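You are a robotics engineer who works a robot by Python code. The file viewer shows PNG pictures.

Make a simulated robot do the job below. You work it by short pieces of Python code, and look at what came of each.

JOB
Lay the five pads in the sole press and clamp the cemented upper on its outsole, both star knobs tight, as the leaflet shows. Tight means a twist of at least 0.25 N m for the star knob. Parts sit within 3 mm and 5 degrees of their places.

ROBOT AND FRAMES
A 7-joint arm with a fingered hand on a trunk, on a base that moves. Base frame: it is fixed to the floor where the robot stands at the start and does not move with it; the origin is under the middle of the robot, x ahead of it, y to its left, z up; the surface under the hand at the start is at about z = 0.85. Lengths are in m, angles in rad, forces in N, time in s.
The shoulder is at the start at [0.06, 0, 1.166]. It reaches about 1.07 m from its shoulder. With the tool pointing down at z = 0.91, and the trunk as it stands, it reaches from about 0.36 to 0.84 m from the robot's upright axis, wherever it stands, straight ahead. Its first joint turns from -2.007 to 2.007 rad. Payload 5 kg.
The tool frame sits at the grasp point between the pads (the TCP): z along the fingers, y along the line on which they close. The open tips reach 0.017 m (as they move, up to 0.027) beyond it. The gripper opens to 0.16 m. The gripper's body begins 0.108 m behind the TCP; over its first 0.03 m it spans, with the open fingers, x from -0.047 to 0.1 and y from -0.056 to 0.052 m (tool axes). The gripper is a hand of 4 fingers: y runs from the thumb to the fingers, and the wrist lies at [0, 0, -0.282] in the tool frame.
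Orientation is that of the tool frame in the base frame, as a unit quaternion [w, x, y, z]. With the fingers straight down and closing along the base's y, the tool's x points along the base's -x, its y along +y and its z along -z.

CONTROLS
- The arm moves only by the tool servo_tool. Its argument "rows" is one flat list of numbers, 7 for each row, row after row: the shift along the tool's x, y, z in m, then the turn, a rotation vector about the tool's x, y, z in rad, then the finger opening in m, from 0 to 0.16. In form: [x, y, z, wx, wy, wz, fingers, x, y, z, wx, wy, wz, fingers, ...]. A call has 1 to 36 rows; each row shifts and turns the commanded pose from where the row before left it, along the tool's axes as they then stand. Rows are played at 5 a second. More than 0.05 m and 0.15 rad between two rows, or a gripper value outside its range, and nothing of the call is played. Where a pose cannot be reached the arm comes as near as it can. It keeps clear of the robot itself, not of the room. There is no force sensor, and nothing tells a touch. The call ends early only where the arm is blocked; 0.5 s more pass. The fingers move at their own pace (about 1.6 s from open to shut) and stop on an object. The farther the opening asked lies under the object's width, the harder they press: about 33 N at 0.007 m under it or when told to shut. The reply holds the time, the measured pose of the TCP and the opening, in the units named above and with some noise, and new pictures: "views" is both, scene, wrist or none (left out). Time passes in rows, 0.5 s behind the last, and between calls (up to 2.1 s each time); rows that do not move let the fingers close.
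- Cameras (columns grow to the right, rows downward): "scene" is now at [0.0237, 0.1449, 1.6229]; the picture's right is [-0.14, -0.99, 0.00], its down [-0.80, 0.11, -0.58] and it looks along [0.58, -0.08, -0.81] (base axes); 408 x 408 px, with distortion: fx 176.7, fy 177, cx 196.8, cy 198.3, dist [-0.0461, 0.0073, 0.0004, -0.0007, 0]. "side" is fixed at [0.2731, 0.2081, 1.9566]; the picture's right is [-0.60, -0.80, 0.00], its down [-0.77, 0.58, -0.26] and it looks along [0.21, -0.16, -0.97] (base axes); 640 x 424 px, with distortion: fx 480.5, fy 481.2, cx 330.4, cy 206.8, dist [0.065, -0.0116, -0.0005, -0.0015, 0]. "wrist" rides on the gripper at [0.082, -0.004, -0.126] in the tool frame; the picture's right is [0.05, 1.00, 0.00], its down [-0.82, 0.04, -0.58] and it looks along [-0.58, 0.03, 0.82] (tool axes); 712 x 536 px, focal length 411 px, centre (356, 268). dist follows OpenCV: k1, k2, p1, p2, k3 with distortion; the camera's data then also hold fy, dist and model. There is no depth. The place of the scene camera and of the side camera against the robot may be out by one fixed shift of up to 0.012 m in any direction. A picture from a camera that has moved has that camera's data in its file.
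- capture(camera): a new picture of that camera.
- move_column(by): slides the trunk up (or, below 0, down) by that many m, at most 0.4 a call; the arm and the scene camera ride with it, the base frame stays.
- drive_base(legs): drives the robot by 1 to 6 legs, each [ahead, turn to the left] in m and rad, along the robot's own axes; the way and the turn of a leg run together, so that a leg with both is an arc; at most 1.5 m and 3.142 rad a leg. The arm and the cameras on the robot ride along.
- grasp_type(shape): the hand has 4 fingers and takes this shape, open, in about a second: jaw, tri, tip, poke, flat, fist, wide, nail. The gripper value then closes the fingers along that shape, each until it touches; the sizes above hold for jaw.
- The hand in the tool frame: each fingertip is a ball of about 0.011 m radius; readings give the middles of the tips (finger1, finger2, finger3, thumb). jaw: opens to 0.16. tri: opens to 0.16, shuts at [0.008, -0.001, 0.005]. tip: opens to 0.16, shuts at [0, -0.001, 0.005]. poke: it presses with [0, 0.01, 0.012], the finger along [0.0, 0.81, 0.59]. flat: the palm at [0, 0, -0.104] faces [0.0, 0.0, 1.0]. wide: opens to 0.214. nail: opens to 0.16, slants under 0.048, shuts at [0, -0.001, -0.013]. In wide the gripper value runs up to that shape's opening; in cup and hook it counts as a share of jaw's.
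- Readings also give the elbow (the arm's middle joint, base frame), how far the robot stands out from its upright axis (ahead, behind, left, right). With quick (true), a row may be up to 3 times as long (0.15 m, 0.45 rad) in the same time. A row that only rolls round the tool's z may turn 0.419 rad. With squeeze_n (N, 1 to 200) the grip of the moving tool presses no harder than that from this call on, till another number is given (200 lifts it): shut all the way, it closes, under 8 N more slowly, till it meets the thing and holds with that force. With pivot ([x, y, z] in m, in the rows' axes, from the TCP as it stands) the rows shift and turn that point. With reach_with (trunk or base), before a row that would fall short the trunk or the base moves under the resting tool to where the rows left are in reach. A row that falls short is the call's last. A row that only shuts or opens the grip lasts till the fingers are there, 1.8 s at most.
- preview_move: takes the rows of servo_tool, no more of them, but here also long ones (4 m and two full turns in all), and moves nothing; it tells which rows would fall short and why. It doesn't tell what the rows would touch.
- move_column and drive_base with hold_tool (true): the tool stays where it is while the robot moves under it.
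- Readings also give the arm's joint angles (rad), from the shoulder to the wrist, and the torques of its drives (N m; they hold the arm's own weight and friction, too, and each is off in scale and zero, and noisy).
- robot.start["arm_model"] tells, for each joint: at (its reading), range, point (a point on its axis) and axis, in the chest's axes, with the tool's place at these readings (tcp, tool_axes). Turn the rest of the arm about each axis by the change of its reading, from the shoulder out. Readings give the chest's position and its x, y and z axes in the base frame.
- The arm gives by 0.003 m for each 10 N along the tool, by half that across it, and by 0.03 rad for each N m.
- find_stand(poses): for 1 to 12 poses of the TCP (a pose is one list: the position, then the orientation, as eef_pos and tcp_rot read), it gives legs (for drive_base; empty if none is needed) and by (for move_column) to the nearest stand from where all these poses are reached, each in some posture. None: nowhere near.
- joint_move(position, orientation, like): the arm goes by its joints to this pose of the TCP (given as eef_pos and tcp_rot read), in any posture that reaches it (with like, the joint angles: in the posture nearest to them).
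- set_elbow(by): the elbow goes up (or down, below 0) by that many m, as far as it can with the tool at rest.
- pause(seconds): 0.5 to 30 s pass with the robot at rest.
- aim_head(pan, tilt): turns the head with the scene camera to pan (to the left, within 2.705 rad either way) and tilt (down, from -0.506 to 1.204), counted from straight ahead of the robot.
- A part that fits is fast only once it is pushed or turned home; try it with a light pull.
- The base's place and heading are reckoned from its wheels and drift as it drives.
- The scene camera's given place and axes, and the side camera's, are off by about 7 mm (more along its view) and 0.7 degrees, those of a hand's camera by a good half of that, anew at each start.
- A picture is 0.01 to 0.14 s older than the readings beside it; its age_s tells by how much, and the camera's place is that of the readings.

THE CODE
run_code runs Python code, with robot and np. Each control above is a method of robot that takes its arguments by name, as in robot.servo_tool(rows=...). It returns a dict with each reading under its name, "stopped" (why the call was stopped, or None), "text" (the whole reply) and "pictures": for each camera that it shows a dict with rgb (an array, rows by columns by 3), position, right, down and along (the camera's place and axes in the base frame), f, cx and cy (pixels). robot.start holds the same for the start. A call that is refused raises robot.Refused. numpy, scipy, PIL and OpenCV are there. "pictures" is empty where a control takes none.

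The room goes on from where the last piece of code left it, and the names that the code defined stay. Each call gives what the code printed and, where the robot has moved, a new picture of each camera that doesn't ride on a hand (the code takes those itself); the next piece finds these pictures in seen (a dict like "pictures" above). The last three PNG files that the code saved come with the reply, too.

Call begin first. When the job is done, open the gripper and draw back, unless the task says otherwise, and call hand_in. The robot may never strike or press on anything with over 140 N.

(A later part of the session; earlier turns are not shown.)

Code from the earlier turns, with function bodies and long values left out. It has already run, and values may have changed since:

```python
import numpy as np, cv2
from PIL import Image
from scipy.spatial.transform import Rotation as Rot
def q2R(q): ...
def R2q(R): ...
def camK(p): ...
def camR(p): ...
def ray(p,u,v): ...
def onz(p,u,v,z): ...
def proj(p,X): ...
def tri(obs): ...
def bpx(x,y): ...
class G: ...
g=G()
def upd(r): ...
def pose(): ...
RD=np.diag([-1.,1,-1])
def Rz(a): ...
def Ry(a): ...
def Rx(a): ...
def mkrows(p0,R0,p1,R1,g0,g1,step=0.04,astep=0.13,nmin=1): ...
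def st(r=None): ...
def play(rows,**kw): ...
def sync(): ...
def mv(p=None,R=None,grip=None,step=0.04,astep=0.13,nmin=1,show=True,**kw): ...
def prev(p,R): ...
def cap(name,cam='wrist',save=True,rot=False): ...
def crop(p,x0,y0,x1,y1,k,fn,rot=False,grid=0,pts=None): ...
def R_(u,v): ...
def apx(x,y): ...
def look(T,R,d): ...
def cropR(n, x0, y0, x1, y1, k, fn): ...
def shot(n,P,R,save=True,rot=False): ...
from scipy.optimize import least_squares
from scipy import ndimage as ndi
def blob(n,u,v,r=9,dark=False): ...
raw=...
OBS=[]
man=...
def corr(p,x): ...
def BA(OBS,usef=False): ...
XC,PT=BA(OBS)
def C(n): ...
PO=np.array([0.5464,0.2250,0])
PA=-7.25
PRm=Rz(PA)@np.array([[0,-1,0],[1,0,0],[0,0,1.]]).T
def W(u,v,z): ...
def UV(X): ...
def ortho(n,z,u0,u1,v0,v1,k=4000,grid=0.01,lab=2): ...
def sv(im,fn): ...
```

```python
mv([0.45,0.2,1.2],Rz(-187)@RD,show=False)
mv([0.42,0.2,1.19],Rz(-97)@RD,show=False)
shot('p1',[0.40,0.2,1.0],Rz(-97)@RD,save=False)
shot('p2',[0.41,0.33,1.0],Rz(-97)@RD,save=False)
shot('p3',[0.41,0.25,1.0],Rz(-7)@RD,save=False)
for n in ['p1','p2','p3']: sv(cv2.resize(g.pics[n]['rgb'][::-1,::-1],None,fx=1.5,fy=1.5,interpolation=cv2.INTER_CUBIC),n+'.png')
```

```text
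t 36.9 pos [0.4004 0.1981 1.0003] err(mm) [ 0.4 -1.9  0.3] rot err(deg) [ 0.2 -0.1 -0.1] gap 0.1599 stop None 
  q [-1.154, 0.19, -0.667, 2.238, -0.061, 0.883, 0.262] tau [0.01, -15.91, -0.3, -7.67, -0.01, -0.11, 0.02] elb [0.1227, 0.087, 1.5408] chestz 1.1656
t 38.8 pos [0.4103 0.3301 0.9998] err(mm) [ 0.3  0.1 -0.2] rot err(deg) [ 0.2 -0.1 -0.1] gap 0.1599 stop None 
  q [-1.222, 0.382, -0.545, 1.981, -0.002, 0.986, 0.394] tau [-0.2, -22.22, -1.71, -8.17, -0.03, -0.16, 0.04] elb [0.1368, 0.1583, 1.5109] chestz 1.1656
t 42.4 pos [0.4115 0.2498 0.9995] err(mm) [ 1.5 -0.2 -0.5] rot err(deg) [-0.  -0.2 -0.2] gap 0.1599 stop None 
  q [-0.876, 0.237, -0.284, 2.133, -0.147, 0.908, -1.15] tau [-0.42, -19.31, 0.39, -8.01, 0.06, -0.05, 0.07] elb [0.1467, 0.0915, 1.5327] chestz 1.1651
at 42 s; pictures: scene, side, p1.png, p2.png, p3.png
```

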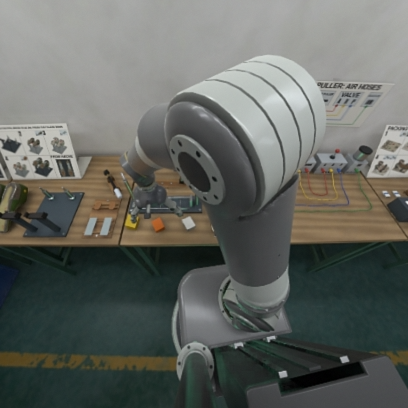

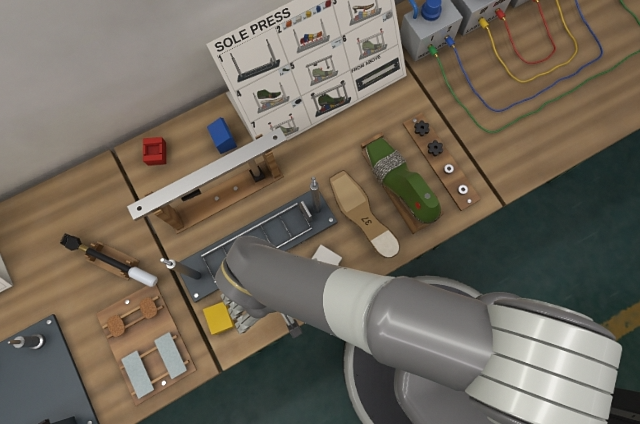

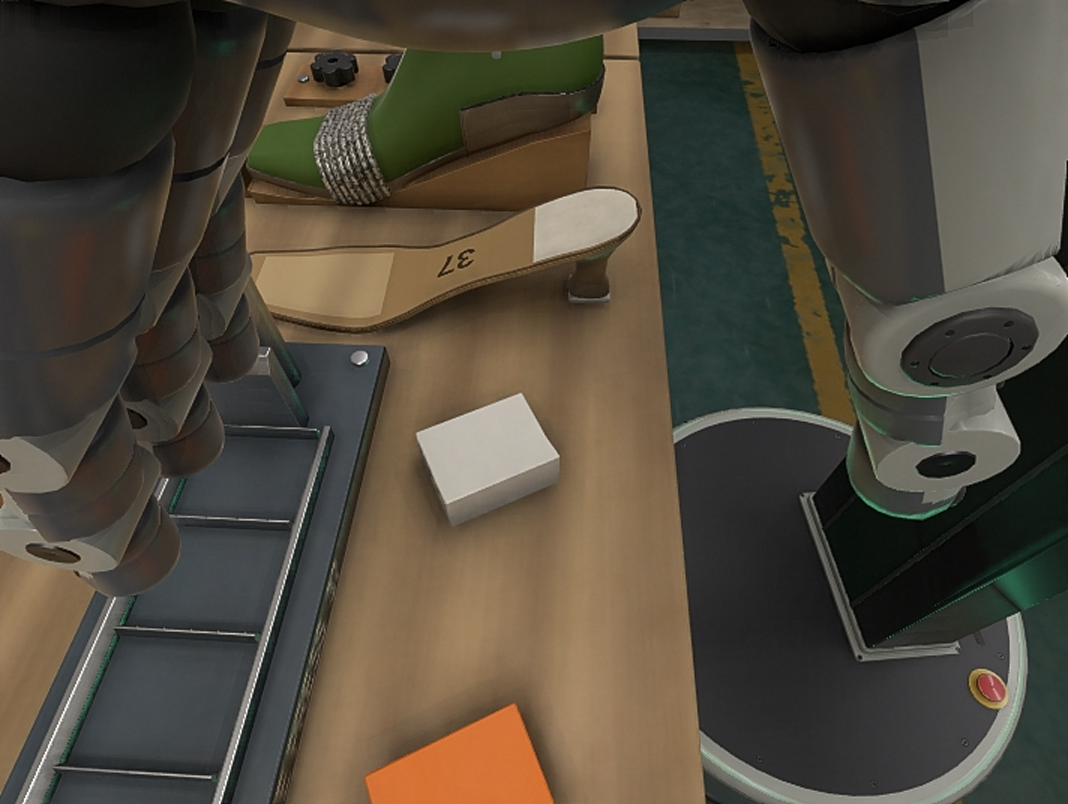

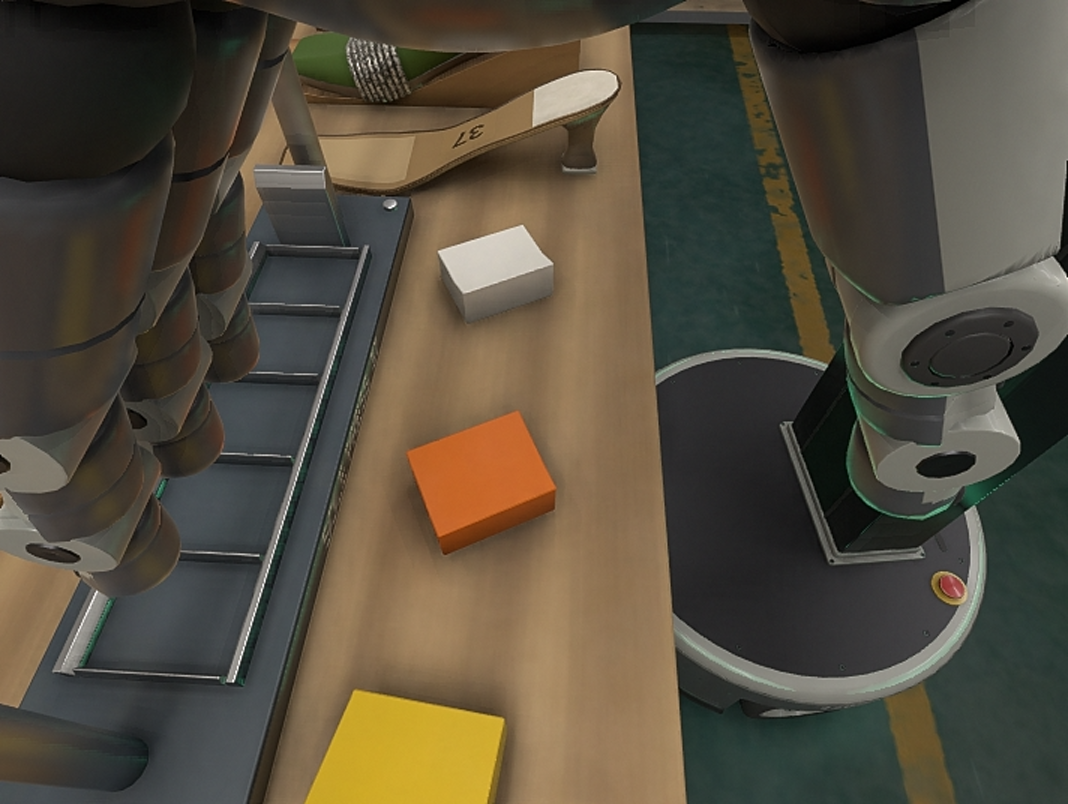

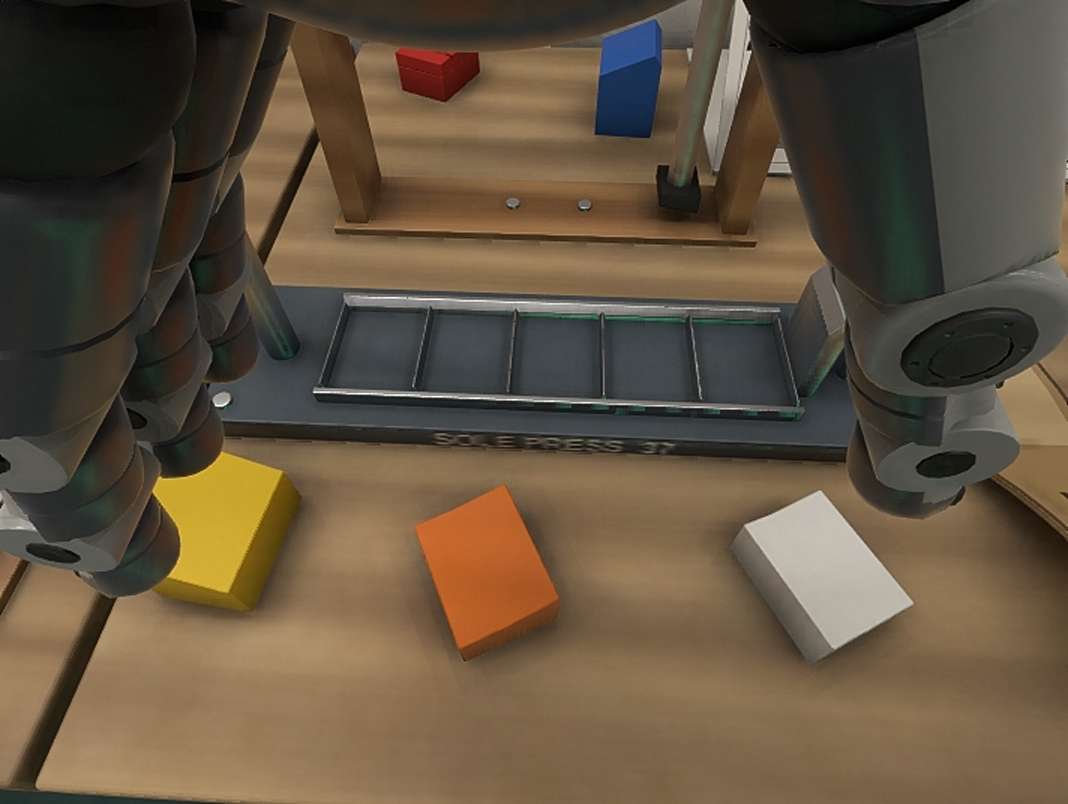

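```python
def z15(u,v): return R_((u+.5)/1.5-.5,(v+.5)/1.5-.5)
def T(**kw):
    X,e=tri([(C(n),*(z15(*uv) if n[0]=='p' else (uv if n=='s5' else R_(*uv)))) for n,uv in kw.items()]); return X,e
D=dict(wFR=T(p1=(417,433),p2=(438,251),p3=(820,491),s6=(279,396)),wNR=T(p1=(521,394),p2=(523,225),p3=(913,603),s6=(242,461)),wNL=T(p1=(559,457),p2=(553,264),p3=(833,651),s6=(229,420)),wFL=T(p1=(444,504),p2=(463,293),p3=(745,525)),
wFLb=T(p1=(452,526),p2=(468,322),p3=(731,546)),wNLb=T(p1=(558,481),p2=(553,292),p3=(812,661)),
oFR=T(p1=(366,777),p2=(407,452),p3=(504,485)),oNR=T(p1=(515,704),p2=(517,411),p3=(559,598)),oNL=T(p2=(556,488),p3=(459,649),s6=(246,288)),oFL=T(p2=(440,539),p3=(416,526),s6=(289,271)),oNLb=T(p2=(554,510),p3=(465,660)),
yFR=T(p2=(354,690),p3=(283,472),s4=(403,449)),yNR=T(p2=(505,717),p3=(230,594),s4=(461,458)),yNL=T(s4=(461,511),s3=(276,421),s6=(273,181)),yFL=T(s4=(399,502),s3=(296,364),s6=(317,186)))
D['wFR']=T(p1=(417,433),p2=(438,251),p3=(820,491)); D['wFL']=T(p1=(444,504),p2=(463,293),p3=(745,525),s6=(279,396))
for k,(X,e) in D.items(): print(k,X,UV(X),e)
```

```text
wFR [0.4526 0.1151 0.8745] [ 0.1208 -0.0792  0.8745] [[-0.5, -1.1], [0.8, 0.6], [-0.7, -0.5]]
wNR [0.4005 0.0929 0.8718] [ 0.1494 -0.128   0.8718] [[-0.5, -0.2], [1.8, -0.2], [-1.7, -1.5], [0.3, 0.5]]
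wNL [0.3851 0.1328 0.8737] [ 0.1118 -0.1484  0.8737] [[-0.2, -0.6], [1.8, -0.8], [-1.9, -0.2], [1.3, 0.1]]
wFL [0.4387 0.1532 0.8747] [ 0.0848 -0.0978  0.8747] [[-1.1, 0.1], [2.0, -0.4], [-1.4, -0.8], [0.3, 0.5]]
wFLb [0.4375 0.1552 0.8537] [ 0.0829 -0.0993  0.8537] [[-1.0, -0.4], [1.6, 0.6], [0.1, -1.0]]
wNLb [0.3849 0.1356 0.8551] [ 0.1091 -0.149   0.8551] [[-0.8, -0.2], [1.7, 0.6], [0.3, -1.7]]
oFR [0.4644 0.258  0.8789] [-0.0224 -0.0855  0.8789] [[-1.0, -1.0], [1.2, 0.5], [-0.3, -0.5]]
oNR [0.4118 0.2387 0.8788] [ 0.0034 -0.1353  0.8788] [[-0.3, -0.8], [1.1, 0.6], [-0.1, -1.1]]
oNL [0.3975 0.2795 0.8724] [-0.0353 -0.1546  0.8724] [[2.8, -1.0], [0.1, -0.0], [1.7, -0.4]]
oFL [0.4504 0.2986 0.8707] [-0.0609 -0.1046  0.8707] [[2.5, 0.6], [0.4, -1.9], [0.4, 0.1]]
oNLb [0.397  0.2796 0.8515] [-0.0353 -0.1551  0.8515] [[1.4, 0.7], [0.8, -1.8]]
yFR [0.4798 0.3598 0.877 ] [-0.1253 -0.0831  0.877 ] [[1.2, -1.1], [0.9, -0.7], [0.0, 1.2]]
yNR [0.4236 0.3724 0.878 ] [-0.1307 -0.1404  0.878 ] [[0.8, 0.4], [2.1, -1.7], [0.7, 0.8]]
yNL [0.4333 0.4175 0.8897] [-0.1767 -0.1365  0.8897] [[0.0, -0.5], [-0.1, 1.3], [1.1, -0.4]]
yFL [0.4907 0.4038 0.8918] [-0.1703 -0.0778  0.8918] [[0.6, 2.1], [1.8, 0.2], [0.3, -0.2]]
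at 42 s; pictures: none, as the robot has not moved
```

```python
for i in range(5):
    r=robot.capture(camera='wrist'); p=r['pictures']['wrist']; print(p['position'],p['right'],p['along'],p['age_s'])
print(r['text'], r['taken'])
for i in range(6):
    r=upd(robot.pause(seconds=0.5)); p=robot.capture(camera='wrist')['pictures']['wrist']
    print(r['time_s'],r['eef_pos'],r['tcp_rot'],r['joint angles'],r['robot x, y, heading'],'\n    ',p['position'],p['right'],p['along'],r['joint torques'])
```

```text
[0.3316 0.2559 1.1248] [0.0745 0.9972 0.0003] [ 0.5793 -0.043  -0.8141] 0.093
[0.3316 0.2559 1.1248] [0.0745 0.9972 0.0003] [ 0.5793 -0.043  -0.8141] 0.093
[0.3316 0.2559 1.1248] [0.0745 0.9972 0.0003] [ 0.5793 -0.043  -0.8141] 0.093
[0.3316 0.2559 1.1248] [0.0745 0.9972 0.0003] [ 0.5793 -0.043  -0.8141] 0.093
[0.3316 0.2559 1.1248] [0.0745 0.9972 0.0003] [ 0.5793 -0.043  -0.8141] 0.093
taken 
42.9 [0.4115, 0.2498, 0.9995] [0.002, 0.063, 0.998, 0.0] [-0.876, 0.237, -0.284, 2.133, -0.147, 0.908, -1.15] [0.001, -0.0002, -0.003] 
     [0.3316 0.256  1.1247] [0.0749 0.9972 0.0003] [ 0.5792 -0.0432 -0.8141] [0.01, -19.73, 0.35, -7.99, 0.06, -0.09, 0.04]
43.4 [0.4115, 0.2498, 0.9995] [0.002, 0.063, 0.998, 0.0] [-0.876, 0.237, -0.284, 2.133, -0.147, 0.908, -1.15] [0.001, -0.0002, -0.003] 
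     [0.3316 0.256  1.1248] [0.0749 0.9972 0.0003] [ 0.5792 -0.0432 -0.8141] [-0.23, -19.71, 0.21, -8.01, 0.03, -0.07, 0.02]
43.9 [0.4115, 0.2498, 0.9995] [0.002, 0.063, 0.998, 0.0] [-0.876, 0.237, -0.284, 2.133, -0.147, 0.908, -1.15] [0.001, -0.0002, -0.003] 
     [0.3316 0.256  1.1248] [0.0749 0.9972 0.0004] [ 0.5792 -0.0432 -0.8141] [-0.17, -19.81, 0.4, -8.17, 0.05, -0.08, 0.07]
44.5 [0.4115, 0.2498, 0.9995] [0.002, 0.063, 0.998, 0.0] [-0.876, 0.237, -0.284, 2.133, -0.147, 0.908, -1.15] [0.001, -0.0002, -0.003] 
     [0.3316 0.256  1.1248] [0.0749 0.9972 0.0004] [ 0.5792 -0.0432 -0.8141] [-0.07, -19.58, 0.38, -8.08, 0.05, -0.07, 0.05]
45.0 [0.4115, 0.2498, 0.9995] [0.002, 0.063, 0.998, 0.0] [-0.876, 0.237, -0.284, 2.133, -0.147, 0.908, -1.15] [0.001, -0.0002, -0.003] 
     [0.3316 0.256  1.1248] [0.0749 0.9972 0.0004] [ 0.5792 -0.0432 -0.8141] [-0.15, -19.68, 0.15, -8.09, 0.04, -0.11, 0.01]
45.5 [0.4115, 0.2498, 0.9995] [0.002, 0.063, 0.998, 0.0] [-0.876, 0.237, -0.284, 2.133, -0.147, 0.908, -1.15] [0.001, -0.0002, -0.003] 
     [0.3316 0.256  1.1248] [0.0749 0.9972 0.0003] [ 0.5792 -0.0432 -0.8141] [-0.13, -19.84, 0.38, -7.95, 0.04, -0.05, 0.04]
at 45 s; pictures: scene, side
```

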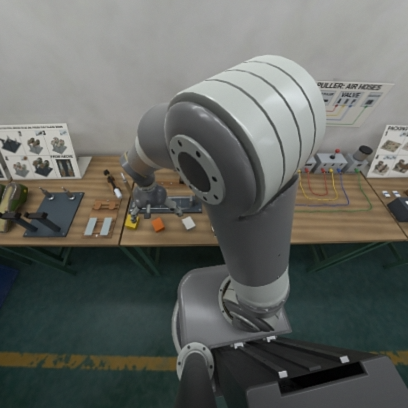

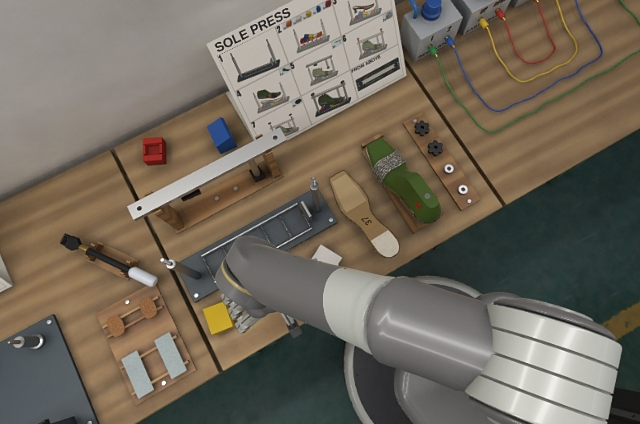

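```python
R=Rz(21)@Ry(-12)@RD
P=look((0.393,0.113,0.865),R,0.30);print(P)
mv([P[0],P[1]+0.02,1.02],R)
shot('p4',P,R,save=False)
cropR('p4',280,180,440,320,9,'a.png')
sv(g.pics['p4']['rgb'][::-1,::-1],'b.png')
```

```text
[0.2885 0.0677 0.9617]
t 46.7 pos [0.3316 0.1456 1.0119] err(mm) [43.1 57.9 -8.1] rot err(deg) [-0.3  4.3 -9.4] gap 0.1599 stop None 
  q [-0.833, -0.173, -0.298, 2.564, -0.325, 0.712, -1.311] tau [-0.55, -9.66, 1.94, -7.75, -0.05, -0.24, 0.06] elb [0.0481, -0.0278, 1.5556] chestz 1.1651
t 47.7 pos [0.3338 0.1443 1.0081] err(mm) [45.3 76.6 46.4] rot err(deg) [-0.6  4.5 -9.7] gap 0.1599 stop None 
  q [-0.831, -0.159, -0.3, 2.56, -0.321, 0.707, -1.311] tau [-0.39, -9.76, 1.66, -7.86, 0.01, -0.34, 0.03] elb [0.0504, -0.0266, 1.5532] chestz 1.1651
at 48 s; pictures: scene, side, a.png, b.png
```

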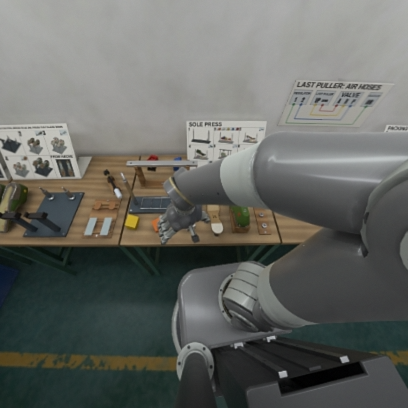

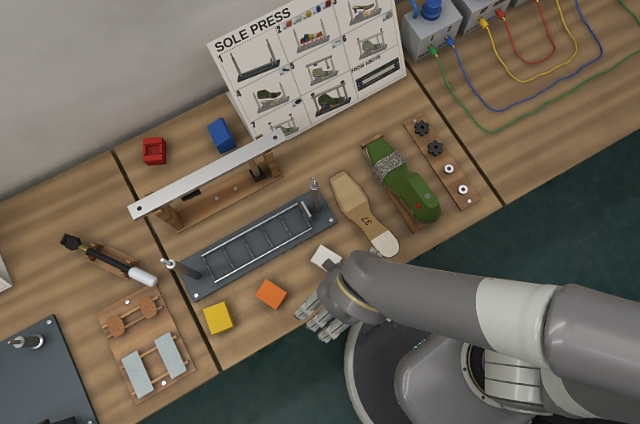

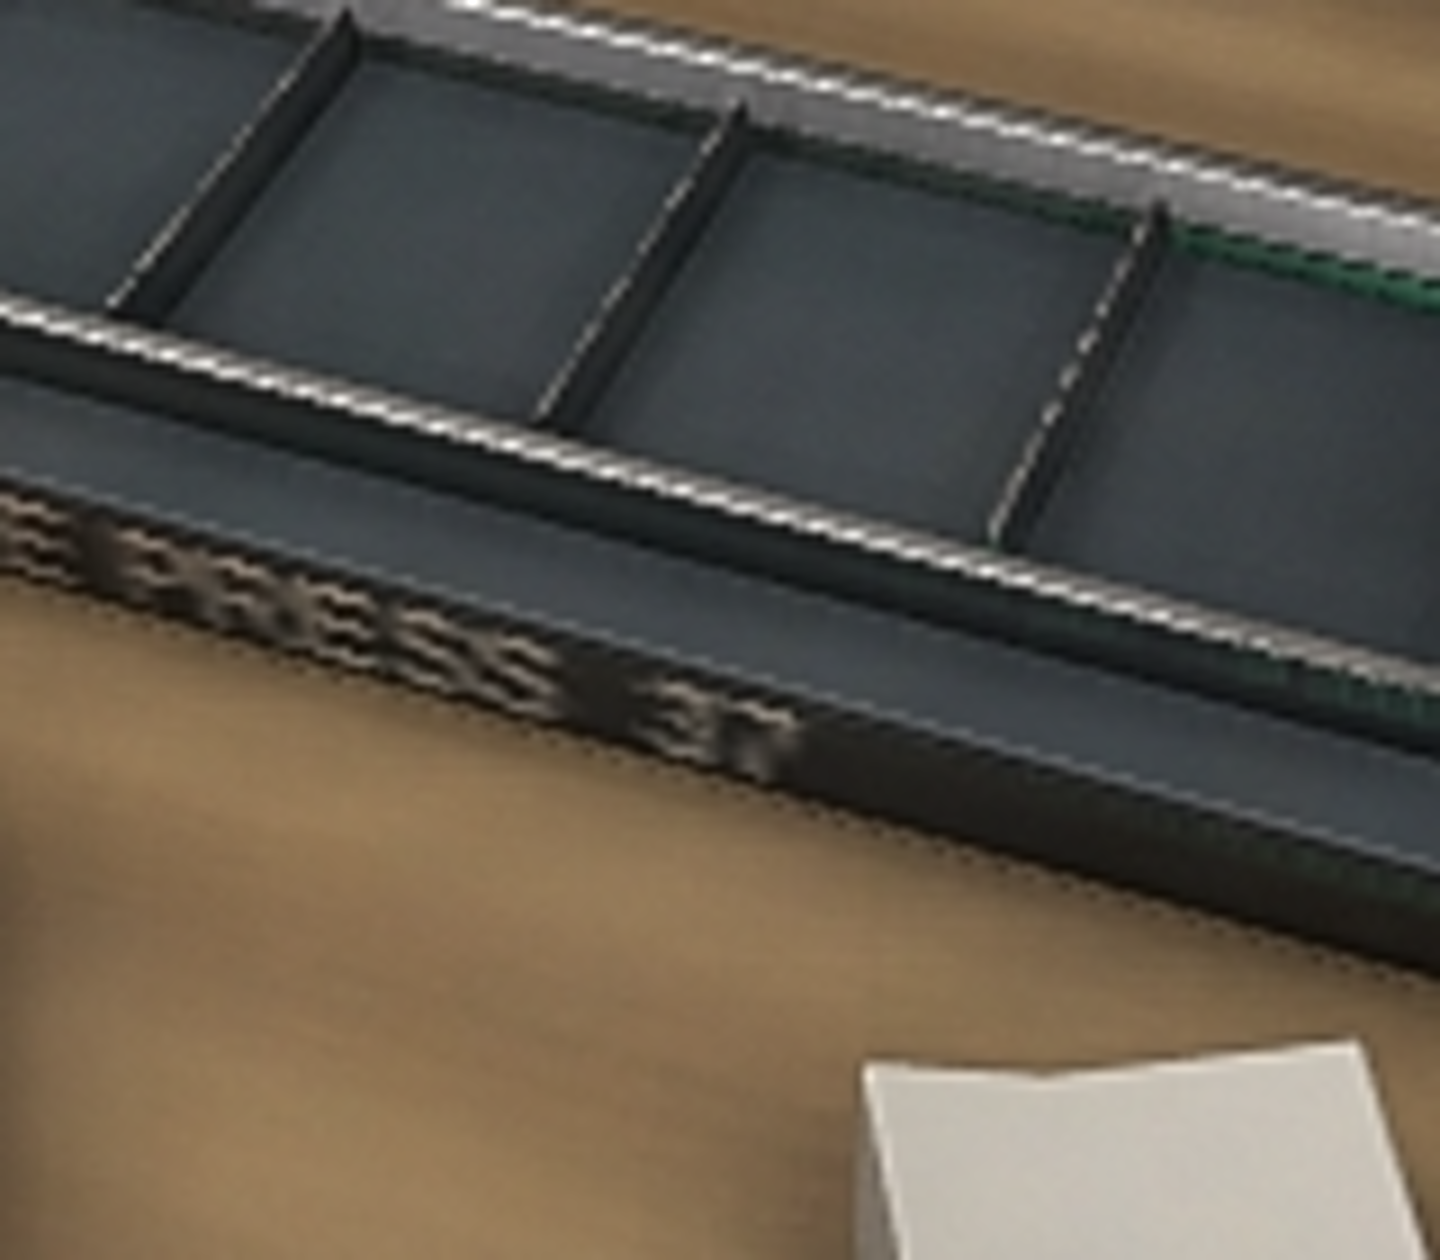

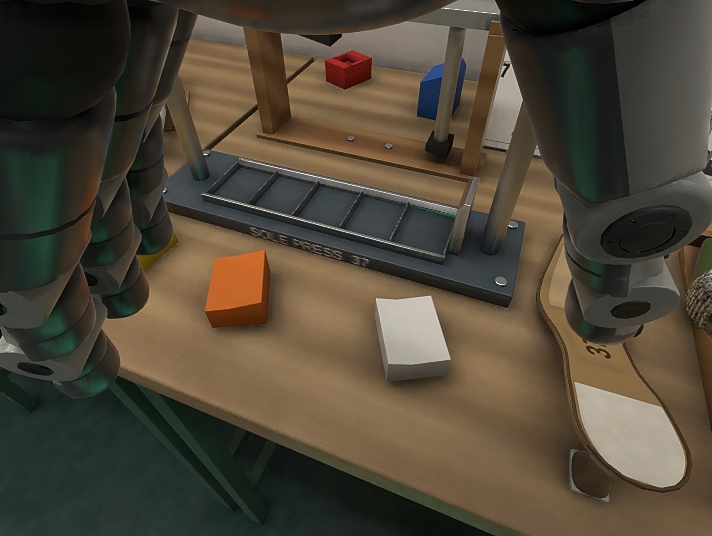

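```python
sync()
def mv(p=None,R=None,grip=None,step=0.04,astep=0.13,nmin=1,show=True,tol=0.008,**kw):
    p=g.cp.copy() if p is None else np.array(p,float); R=g.cR if R is None else R
    g1=g.grip if grip is None else grip
    rows=mkrows(g.cp,g.cR,p,R,g1,g1,step,astep,nmin)
    r=play(rows,**kw); g.cp,g.cR,g.grip=p,R,g1
    P,Rm=pose(); bad=np.linalg.norm(P-p)>tol or Rot.from_matrix(Rm@R.T).magnitude()>0.06
    if show or r['stopped'] or bad: st()
    if r['stopped'] or bad: print(r['text']); sync(); raise RuntimeError(str(r['stopped']))
    return r
cropR('p4',360,285,470,395,12,'a.png')
print(g.r['text'])
```

```text
time_s: 47.7
eef_pos: [0.3338, 0.1443, 1.0081]
tcp_rot: [0.065, -0.098, 0.993, 0.012]
finger_gap: 0.1599
shape: jaw
fingertips: [[0.0303, 0.091, 0.0057], [0.0, 0.0899, 0.0061], [-0.0296, 0.09, 0.0059], [-0.0006, -0.0918, 0.0041]]
joint angles: [-0.831, -0.159, -0.3, 2.56, -0.321, 0.707, -1.311]
joint torques: [-0.39, -9.76, 1.66, -7.86, 0.01, -0.34, 0.03]
elbow: [0.0504, -0.0266, 1.5532]
trunk travel left (down, up): [-0.775, 0.215]
robot x, y, heading: [0.001, -0.0002, -0.003]
stands out: [0.37, 0.302, 0.345, 0.345]
chest position: [0.0002, 0.0006, 1.1651]
chest axes: [[1.0, 0.0, 0.0], [0.0, 1.0, -0.0001], [0.0, 0.0001, 1.0]]
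head pan, tilt: [-0.14, 0.948]
at 48 s; pictures: a.png
```

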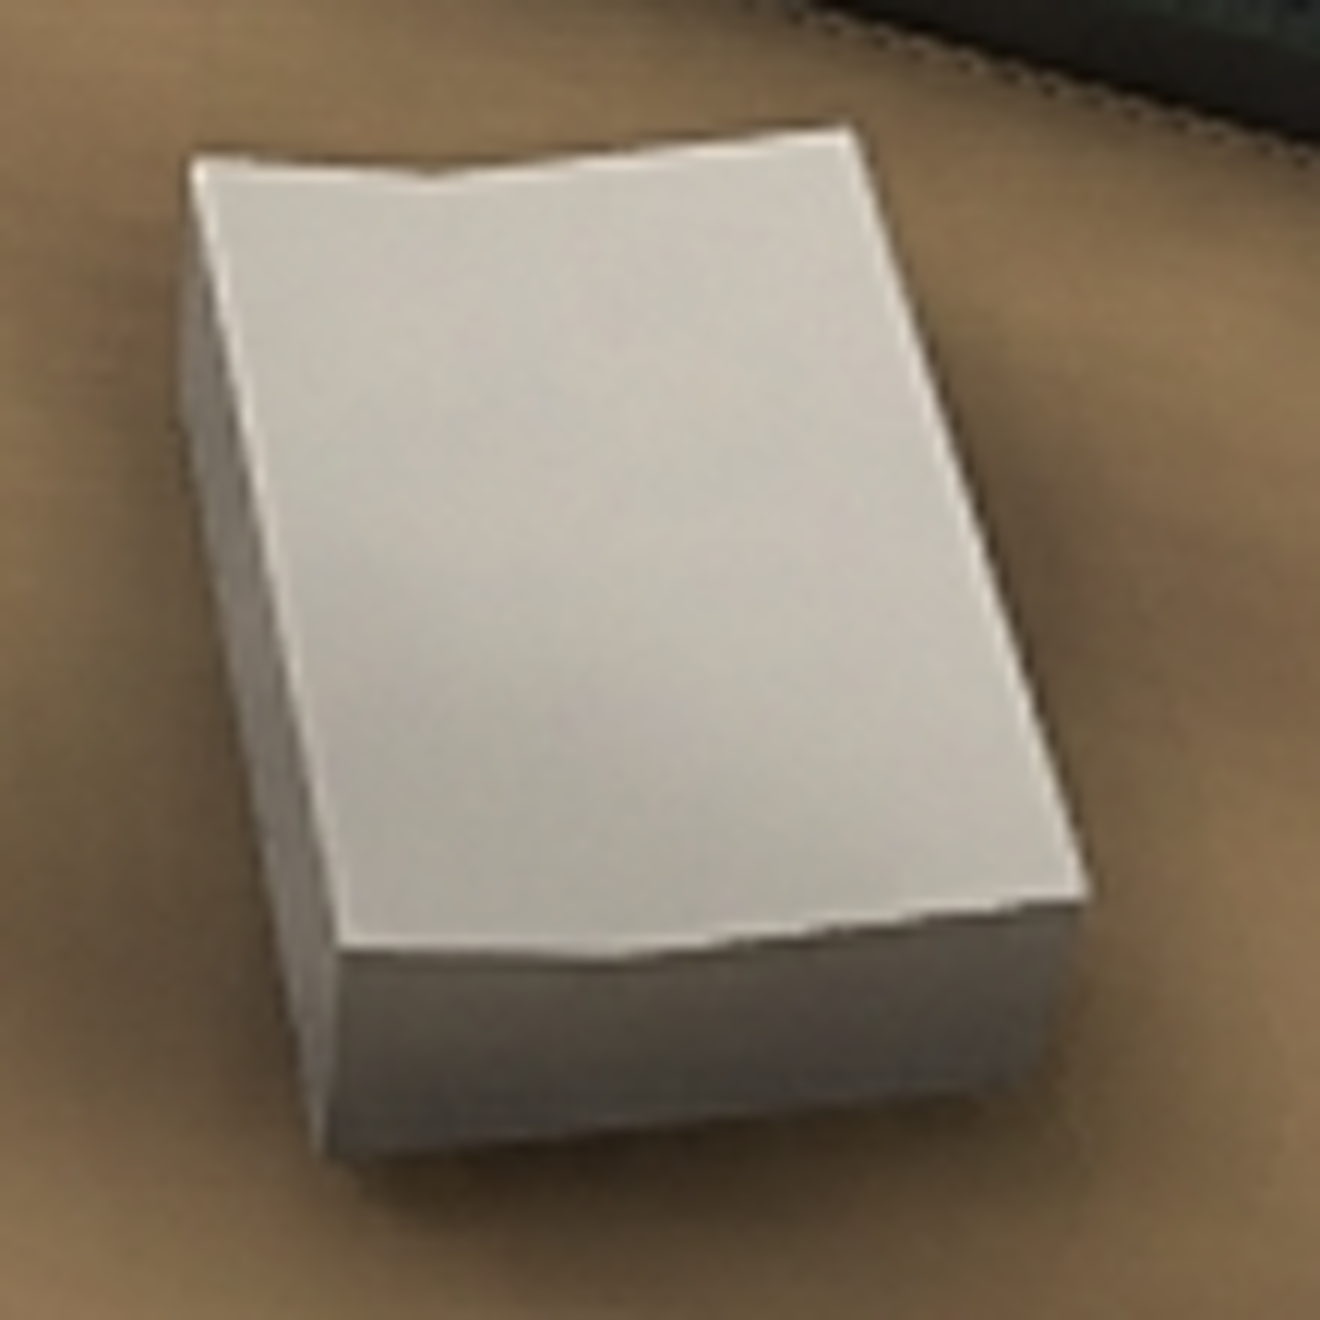

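```python
mv([0.38,0.22,1.05],Rz(-7)@RD)
mv([0.42,0.22,1.18],Rz(-7)@RD)
prev([0.76,0.24,1.10],Rz(-7)@RD)
mv([0.70,0.22,1.18],Rz(-7)@RD)
```

```text
t 48.8 pos [0.3787 0.2206 1.052 ] err(mm) [-1.3  0.6  2. ] rot err(deg) [ 0.   0.  -0.3] gap 0.1599 stop None 
  q [-0.85, 0.049, -0.248, 2.206, -0.264, 1.038, -1.131] tau [0.28, -15.64, 0.75, -8.78, 0.12, -0.12, 0.02] elb [0.1056, 0.0341, 1.5507] chestz 1.1651
t 50.0 pos [0.4196 0.2218 1.1831] err(mm) [-0.4  1.8  3.1] rot err(deg) [ 0.3 -0.1 -0.1] gap 0.1599 stop None 
  q [-0.803, -0.01, -0.253, 1.906, -0.426, 1.473, -1.323] tau [-0.53, -15.6, 1.74, -10.24, 0.02, 0.03, 0.09] elb [0.0903, 0.0205, 1.5539] chestz 1.165
every row is in reach
fingertips at the last pose, as now bent (base frame): [[0.741, 0.332, 1.095], [0.77, 0.329, 1.095], [0.8, 0.325, 1.095], [0.748, 0.148, 1.097]]
t 51.9 pos [0.7004 0.2176 1.1809] err(mm) [ 0.4 -2.4  0.9] rot err(deg) [ 0.1  0.2 -0.2] gap 0.1599 stop None 
  q [-0.499, 0.735, -0.374, 0.881, -0.361, 1.901, -1.843] tau [-0.57, -32.37, -1.09, -9.88, 0.13, -0.02, 0.05] elb [0.32, 0.124, 1.4269] chestz 1.1652
at 52 s; pictures: scene, side
```

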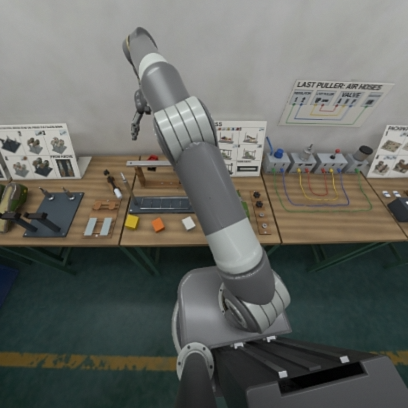

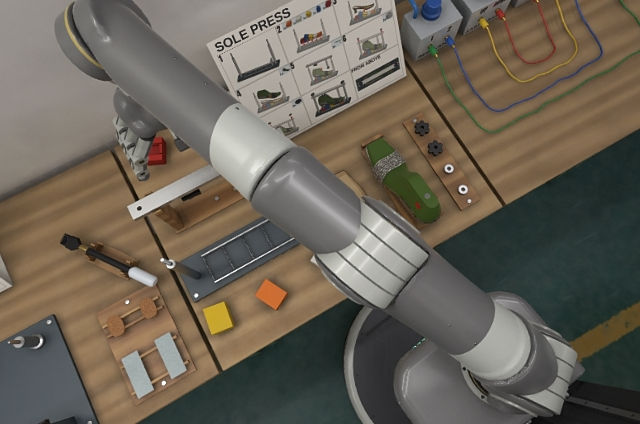

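```python
shot('r1',[0.76,0.23,1.09],Rz(-7)@RD,rot=True)
shot('r2',[0.76,0.27,1.08],Rz(-80)@RD,rot=True)
```

```text
t 53.6 pos [0.7585 0.2293 1.0908] err(mm) [-1.5 -0.7  0.8] rot err(deg) [ 0.   0.  -0.1] gap 0.1599 stop None 
  q [-0.429, 0.974, -0.332, 0.668, -0.311, 1.848, -1.806] tau [-0.13, -37.41, -1.37, -9.75, 0.13, -0.03, 0.05] elb [0.3739, 0.1286, 1.3533] chestz 1.1652
t 56.6 pos [0.7593 0.2696 1.0809] err(mm) [-0.7 -0.4  0.9] rot err(deg) [0.2 0.3 0.1] gap 0.1599 stop None 
  q [-0.496, 1.087, -0.517, 0.506, -0.185, 1.96, -0.562] tau [-0.24, -38.35, -1.79, -8.97, 0.02, -0.17, 0.02] elb [0.3827, 0.1519, 1.3162] chestz 1.1652
at 57 s; pictures: scene, side, r1.png, r2.png
```

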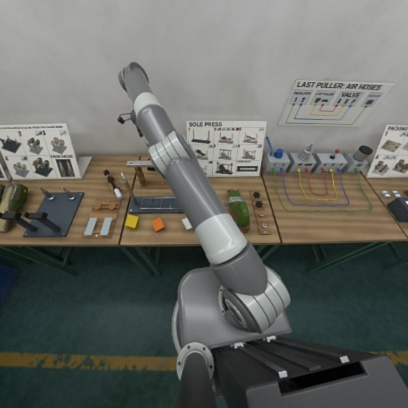

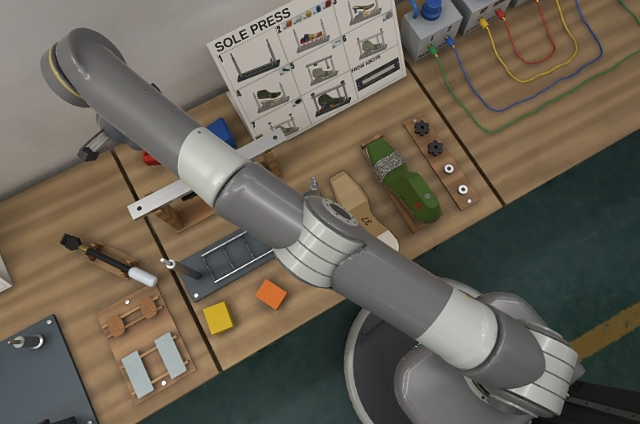

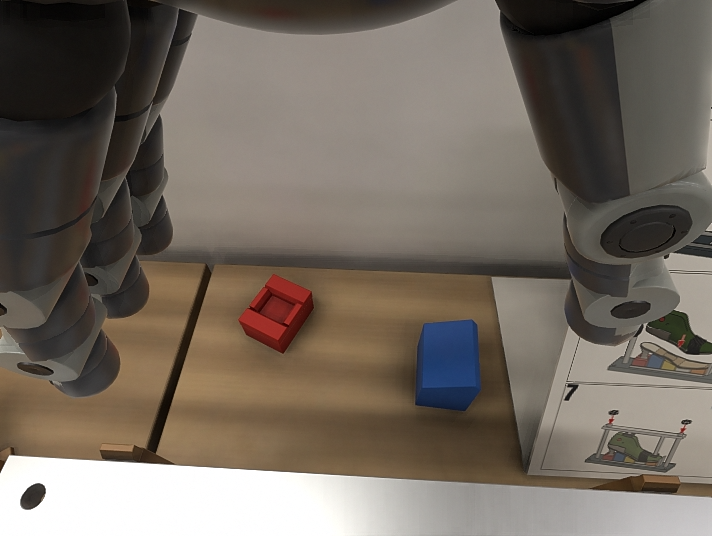

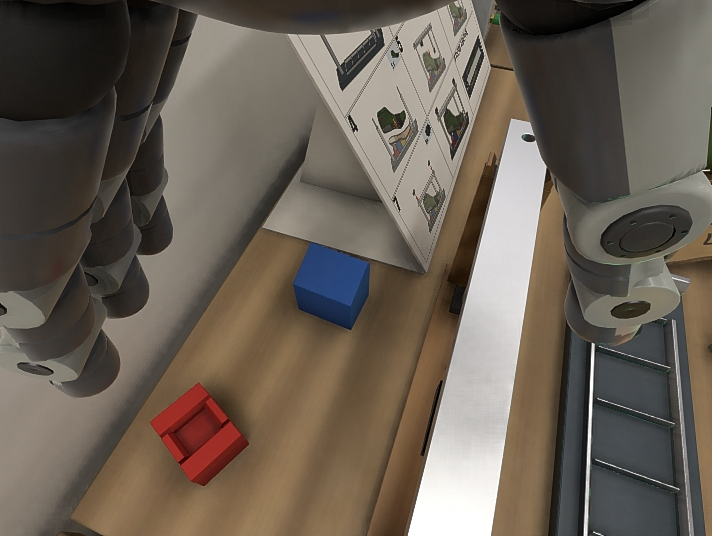

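```python
cropR('r1',225,260,330,365,10,'a.png')
cropR('r2',140,375,260,495,10,'b.png')
a=g.pics['r1']['rgb'][::-1,::-1][310:420,395:505]; b=g.pics['r2']['rgb'][::-1,::-1][230:340,275:385]
sv(cv2.resize(np.hstack([a,b]),None,fx=7,fy=7,interpolation=cv2.INTER_CUBIC),'c.png')
```

```text
at 57 s; pictures: a.png, b.png, c.png
```

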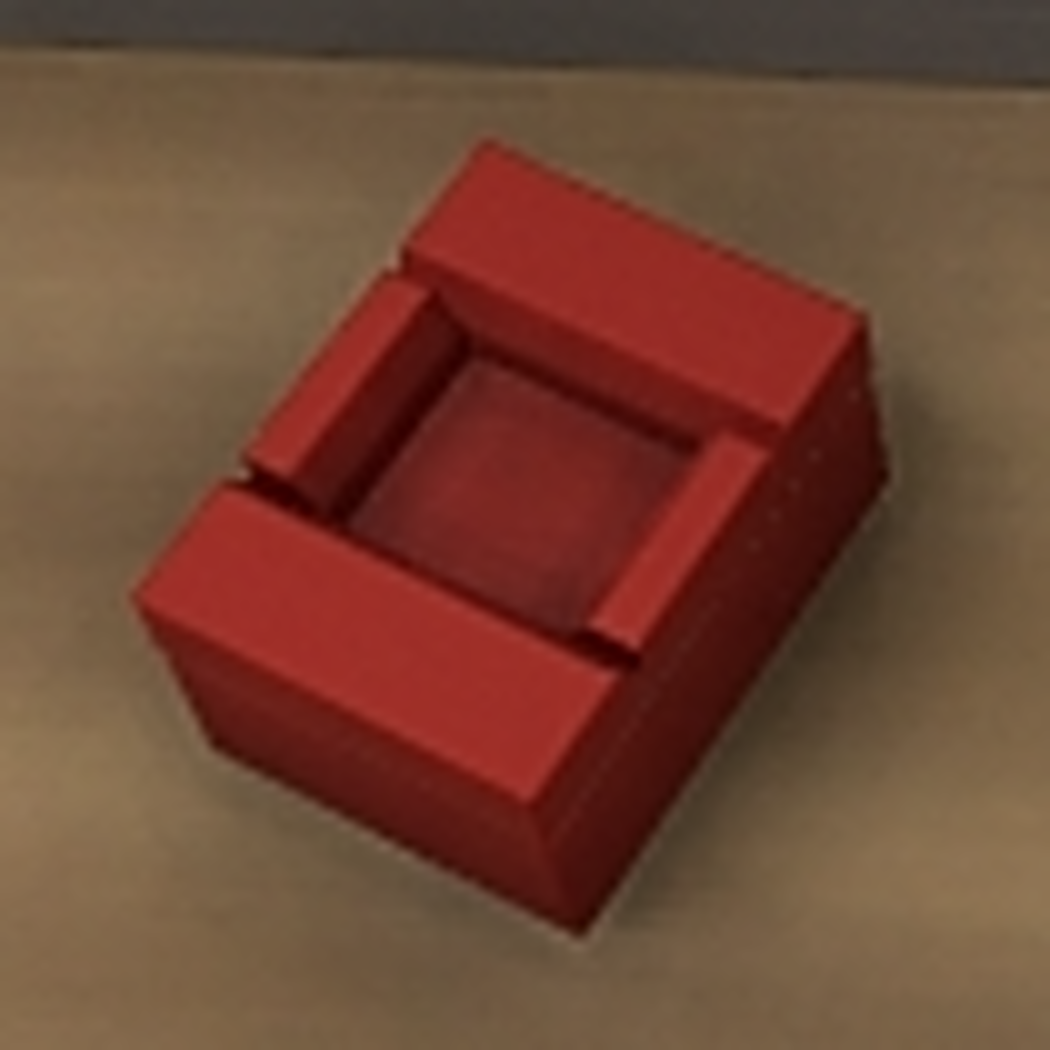

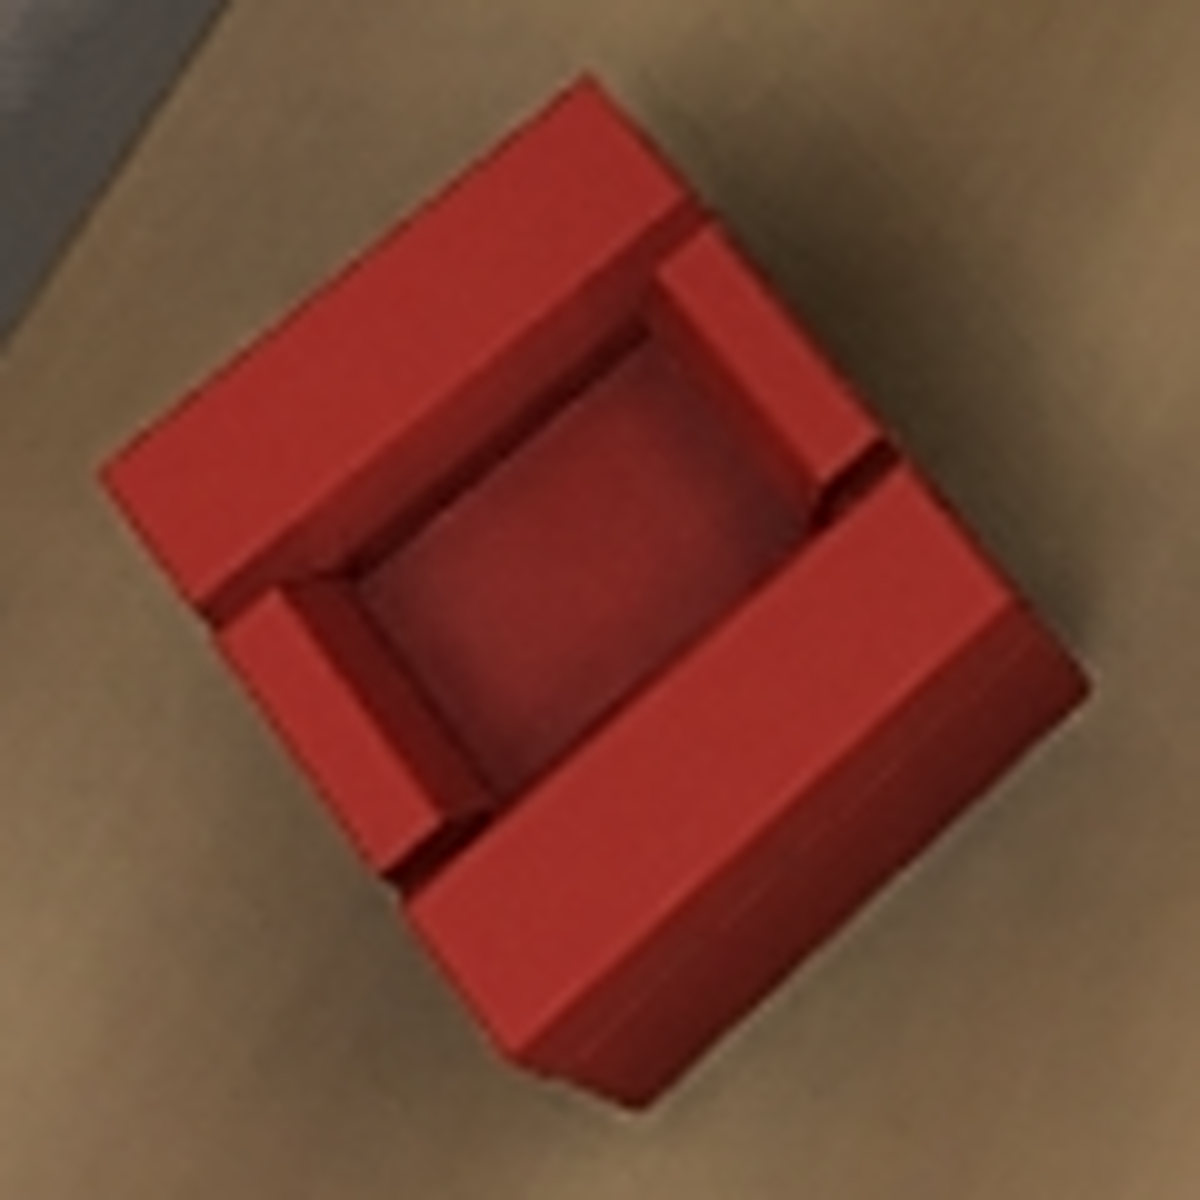

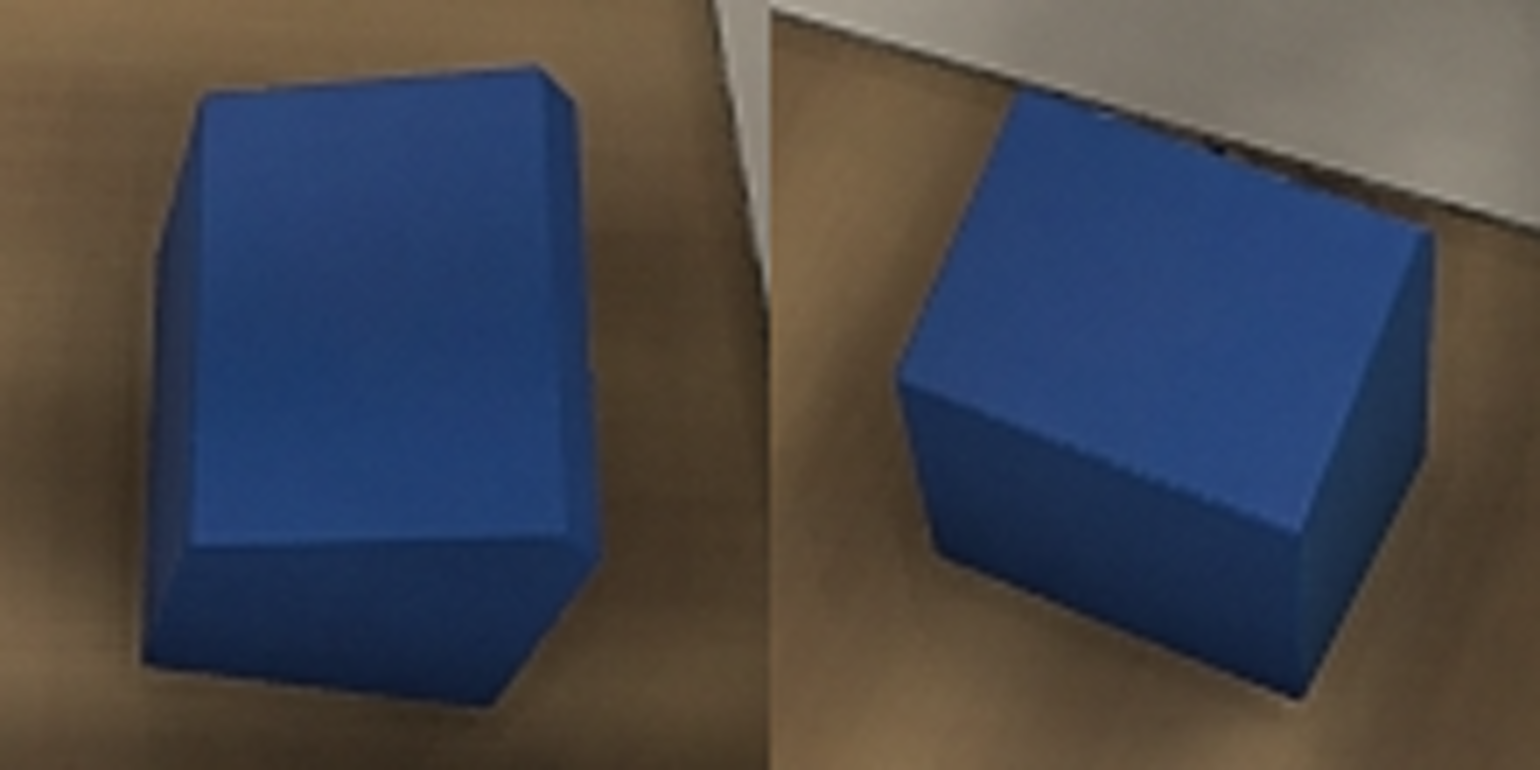

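```python
def cz(x0,y0,k): return lambda x,y: R_(x0+(x+.5)/k-.5,y0+(y+.5)/k-.5)
a=cz(225,260,10); b=cz(140,375,10)
RP={}
for k,(p1,p2) in dict(FL=((484,138),(97,474)),FR=((865,314),(590,70)),NR=((533,803),(1014,598)),NL=((133,597),(510,1053)),NRb=((583,940),(1093,690)),NLb=((213,748),(640,1112)),
   wl_o=((387,270),(216,628)),wl_i=((432,290),(279,588)),wl_o2=((246,460),(383,876)),wl_i2=((290,482),(445,820)),wr_o=((770,450),(718,222)),wr_i=((725,430),(657,268)),wr_o2=((637,650),(881,437)),wr_i2=((590,622),(820,487))).items():
    X,e=tri([(C('r1'),*a(*p1)),(C('r2'),*b(*p2))]); RP[k]=X; print(k,X,e)
d=(RP['FR']-RP['FL']+RP['NR']-RP['NL']); d/=np.linalg.norm(d); c=(RP['FR']+RP['FL']+RP['NR']+RP['NL'])/4
print('red centre',c,'u dir',np.degrees(np.arctan2(d[1],d[0]))); print({k:round(float((X-c)@d)*1e3,1) for k,X in RP.items()})
a=cz(395,310,7); b=cz(275-110,230,7)
BP={}
for k,(p1,p2) in dict(FL=((203,95),(897,377)),FR=((540,64),(1018,90)),NR=((567,534),(1425,228)),NL=((190,545),(1300,535)),NLb=((143,662),(1305,702)),NRb=((492,710),(1428,452)),FLb=((155,258),(936,553))).items():
    X,e=tri([(C('r1'),*a(*p1)),(C('r2'),*b(*p2))]); BP[k]=X; print(k,X,e)
print('leaflet foot',onz(C('r2'),*R_(424,273),.852),onz(C('r2'),*R_(263,227),.852), onz(C('r1'),*R_(527,473),.852),onz(C('r1'),*R_(492,277),.852))
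print('table back',onz(C('r1'),*R_(215,265),.85),onz(C('r1'),*R_(490,276),.85))
print('bar',onz(C('r2'),*R_(511,119),1.015),onz(C('r2'),*R_(411,530),1.015), onz(C('r2'),*R_(493,530),1.015))
```

```text
FL [0.9159 0.2985 0.8804] [[0.0, -0.1], [0.1, 0.1]]
FR [0.8922 0.2606 0.8809] [[-0.0, 0.1], [-0.1, -0.1]]
NR [0.8432 0.2911 0.8801] [[-0.0, 0.0], [-0.0, -0.0]]
NL [0.8661 0.3285 0.8816] [[-0.0, 0.1], [-0.1, -0.1]]
NRb [0.8439 0.2913 0.848 ] [[-0.0, 0.1], [-0.1, -0.1]]
NLb [0.8669 0.3285 0.8483] [[-0.1, 0.1], [-0.1, -0.1]]
wl_o [0.9006 0.307  0.8814] [[-0.1, 0.2], [-0.2, -0.2]]
wl_i [0.8984 0.3029 0.88  ] [[0.1, -0.2], [0.2, 0.2]]
wl_o2 [0.8813 0.3197 0.8793] [[-0.0, 0.1], [-0.1, -0.1]]
wl_i2 [0.8783 0.3152 0.8798] [[-0.0, 0.1], [-0.1, -0.1]]
wr_o [0.8768 0.2698 0.8819] [[0.1, -0.3], [0.3, 0.3]]
wr_i [0.8802 0.2741 0.8806] [[0.0, -0.1], [0.1, 0.1]]
wr_o2 [0.858  0.2822 0.8797] [[0.0, -0.0], [0.0, 0.0]]
wr_i2 [0.8613 0.2866 0.8794] [[0.1, -0.1], [0.1, 0.1]]
red centre [0.8793 0.2947 0.8807] u dir -121.7807816479387
{'FL': -22.5, 'FR': 22.2, 'NR': 22.1, 'NL': -21.8, 'NRb': 21.8, 'NLb': -21.9, 'wl_o': -21.6, 'wl_i': -17.0, 'wl_o2': -22.3, 'wl_i2': -16.9, 'wr_o': 22.5, 'wr_i': 17.0, 'wr_o2': 21.9, 'wr_i2': 16.3}
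FL [0.842  0.1612 0.8958] [[0.0, -0.1], [0.1, 0.1]]
FR [0.8356 0.1233 0.9107] [[0.0, -0.1], [0.1, 0.1]]
NR [0.7783 0.1344 0.9124] [[0.0, -0.0], [0.0, 0.0]]
NL [0.7857 0.1722 0.8955] [[-0.0, 0.1], [-0.1, -0.1]]
NLb [0.7857 0.1724 0.8498] [[0.1, -0.3], [0.2, 0.2]]
NRb [0.7772 0.1289 0.8487] [[-0.1, 0.2], [-0.1, -0.1]]
FLb [0.8419 0.1614 0.8486] [[-0.2, 0.6], [-0.4, -0.4]]
leaflet foot [0.7257 0.0924 0.852 ] [0.9126 0.0706 0.852 ] [0.7241 0.091  0.852 ] [0.9133 0.0689 0.852 ]
table back [0.9532 0.3688 0.85  ] [0.916  0.0699 0.85  ]
bar [0.6864 0.0496 1.015 ] [0.7216 0.3314 1.015 ] [0.6897 0.324  1.015 ]
at 57 s; pictures: none, as the robot has not moved
```

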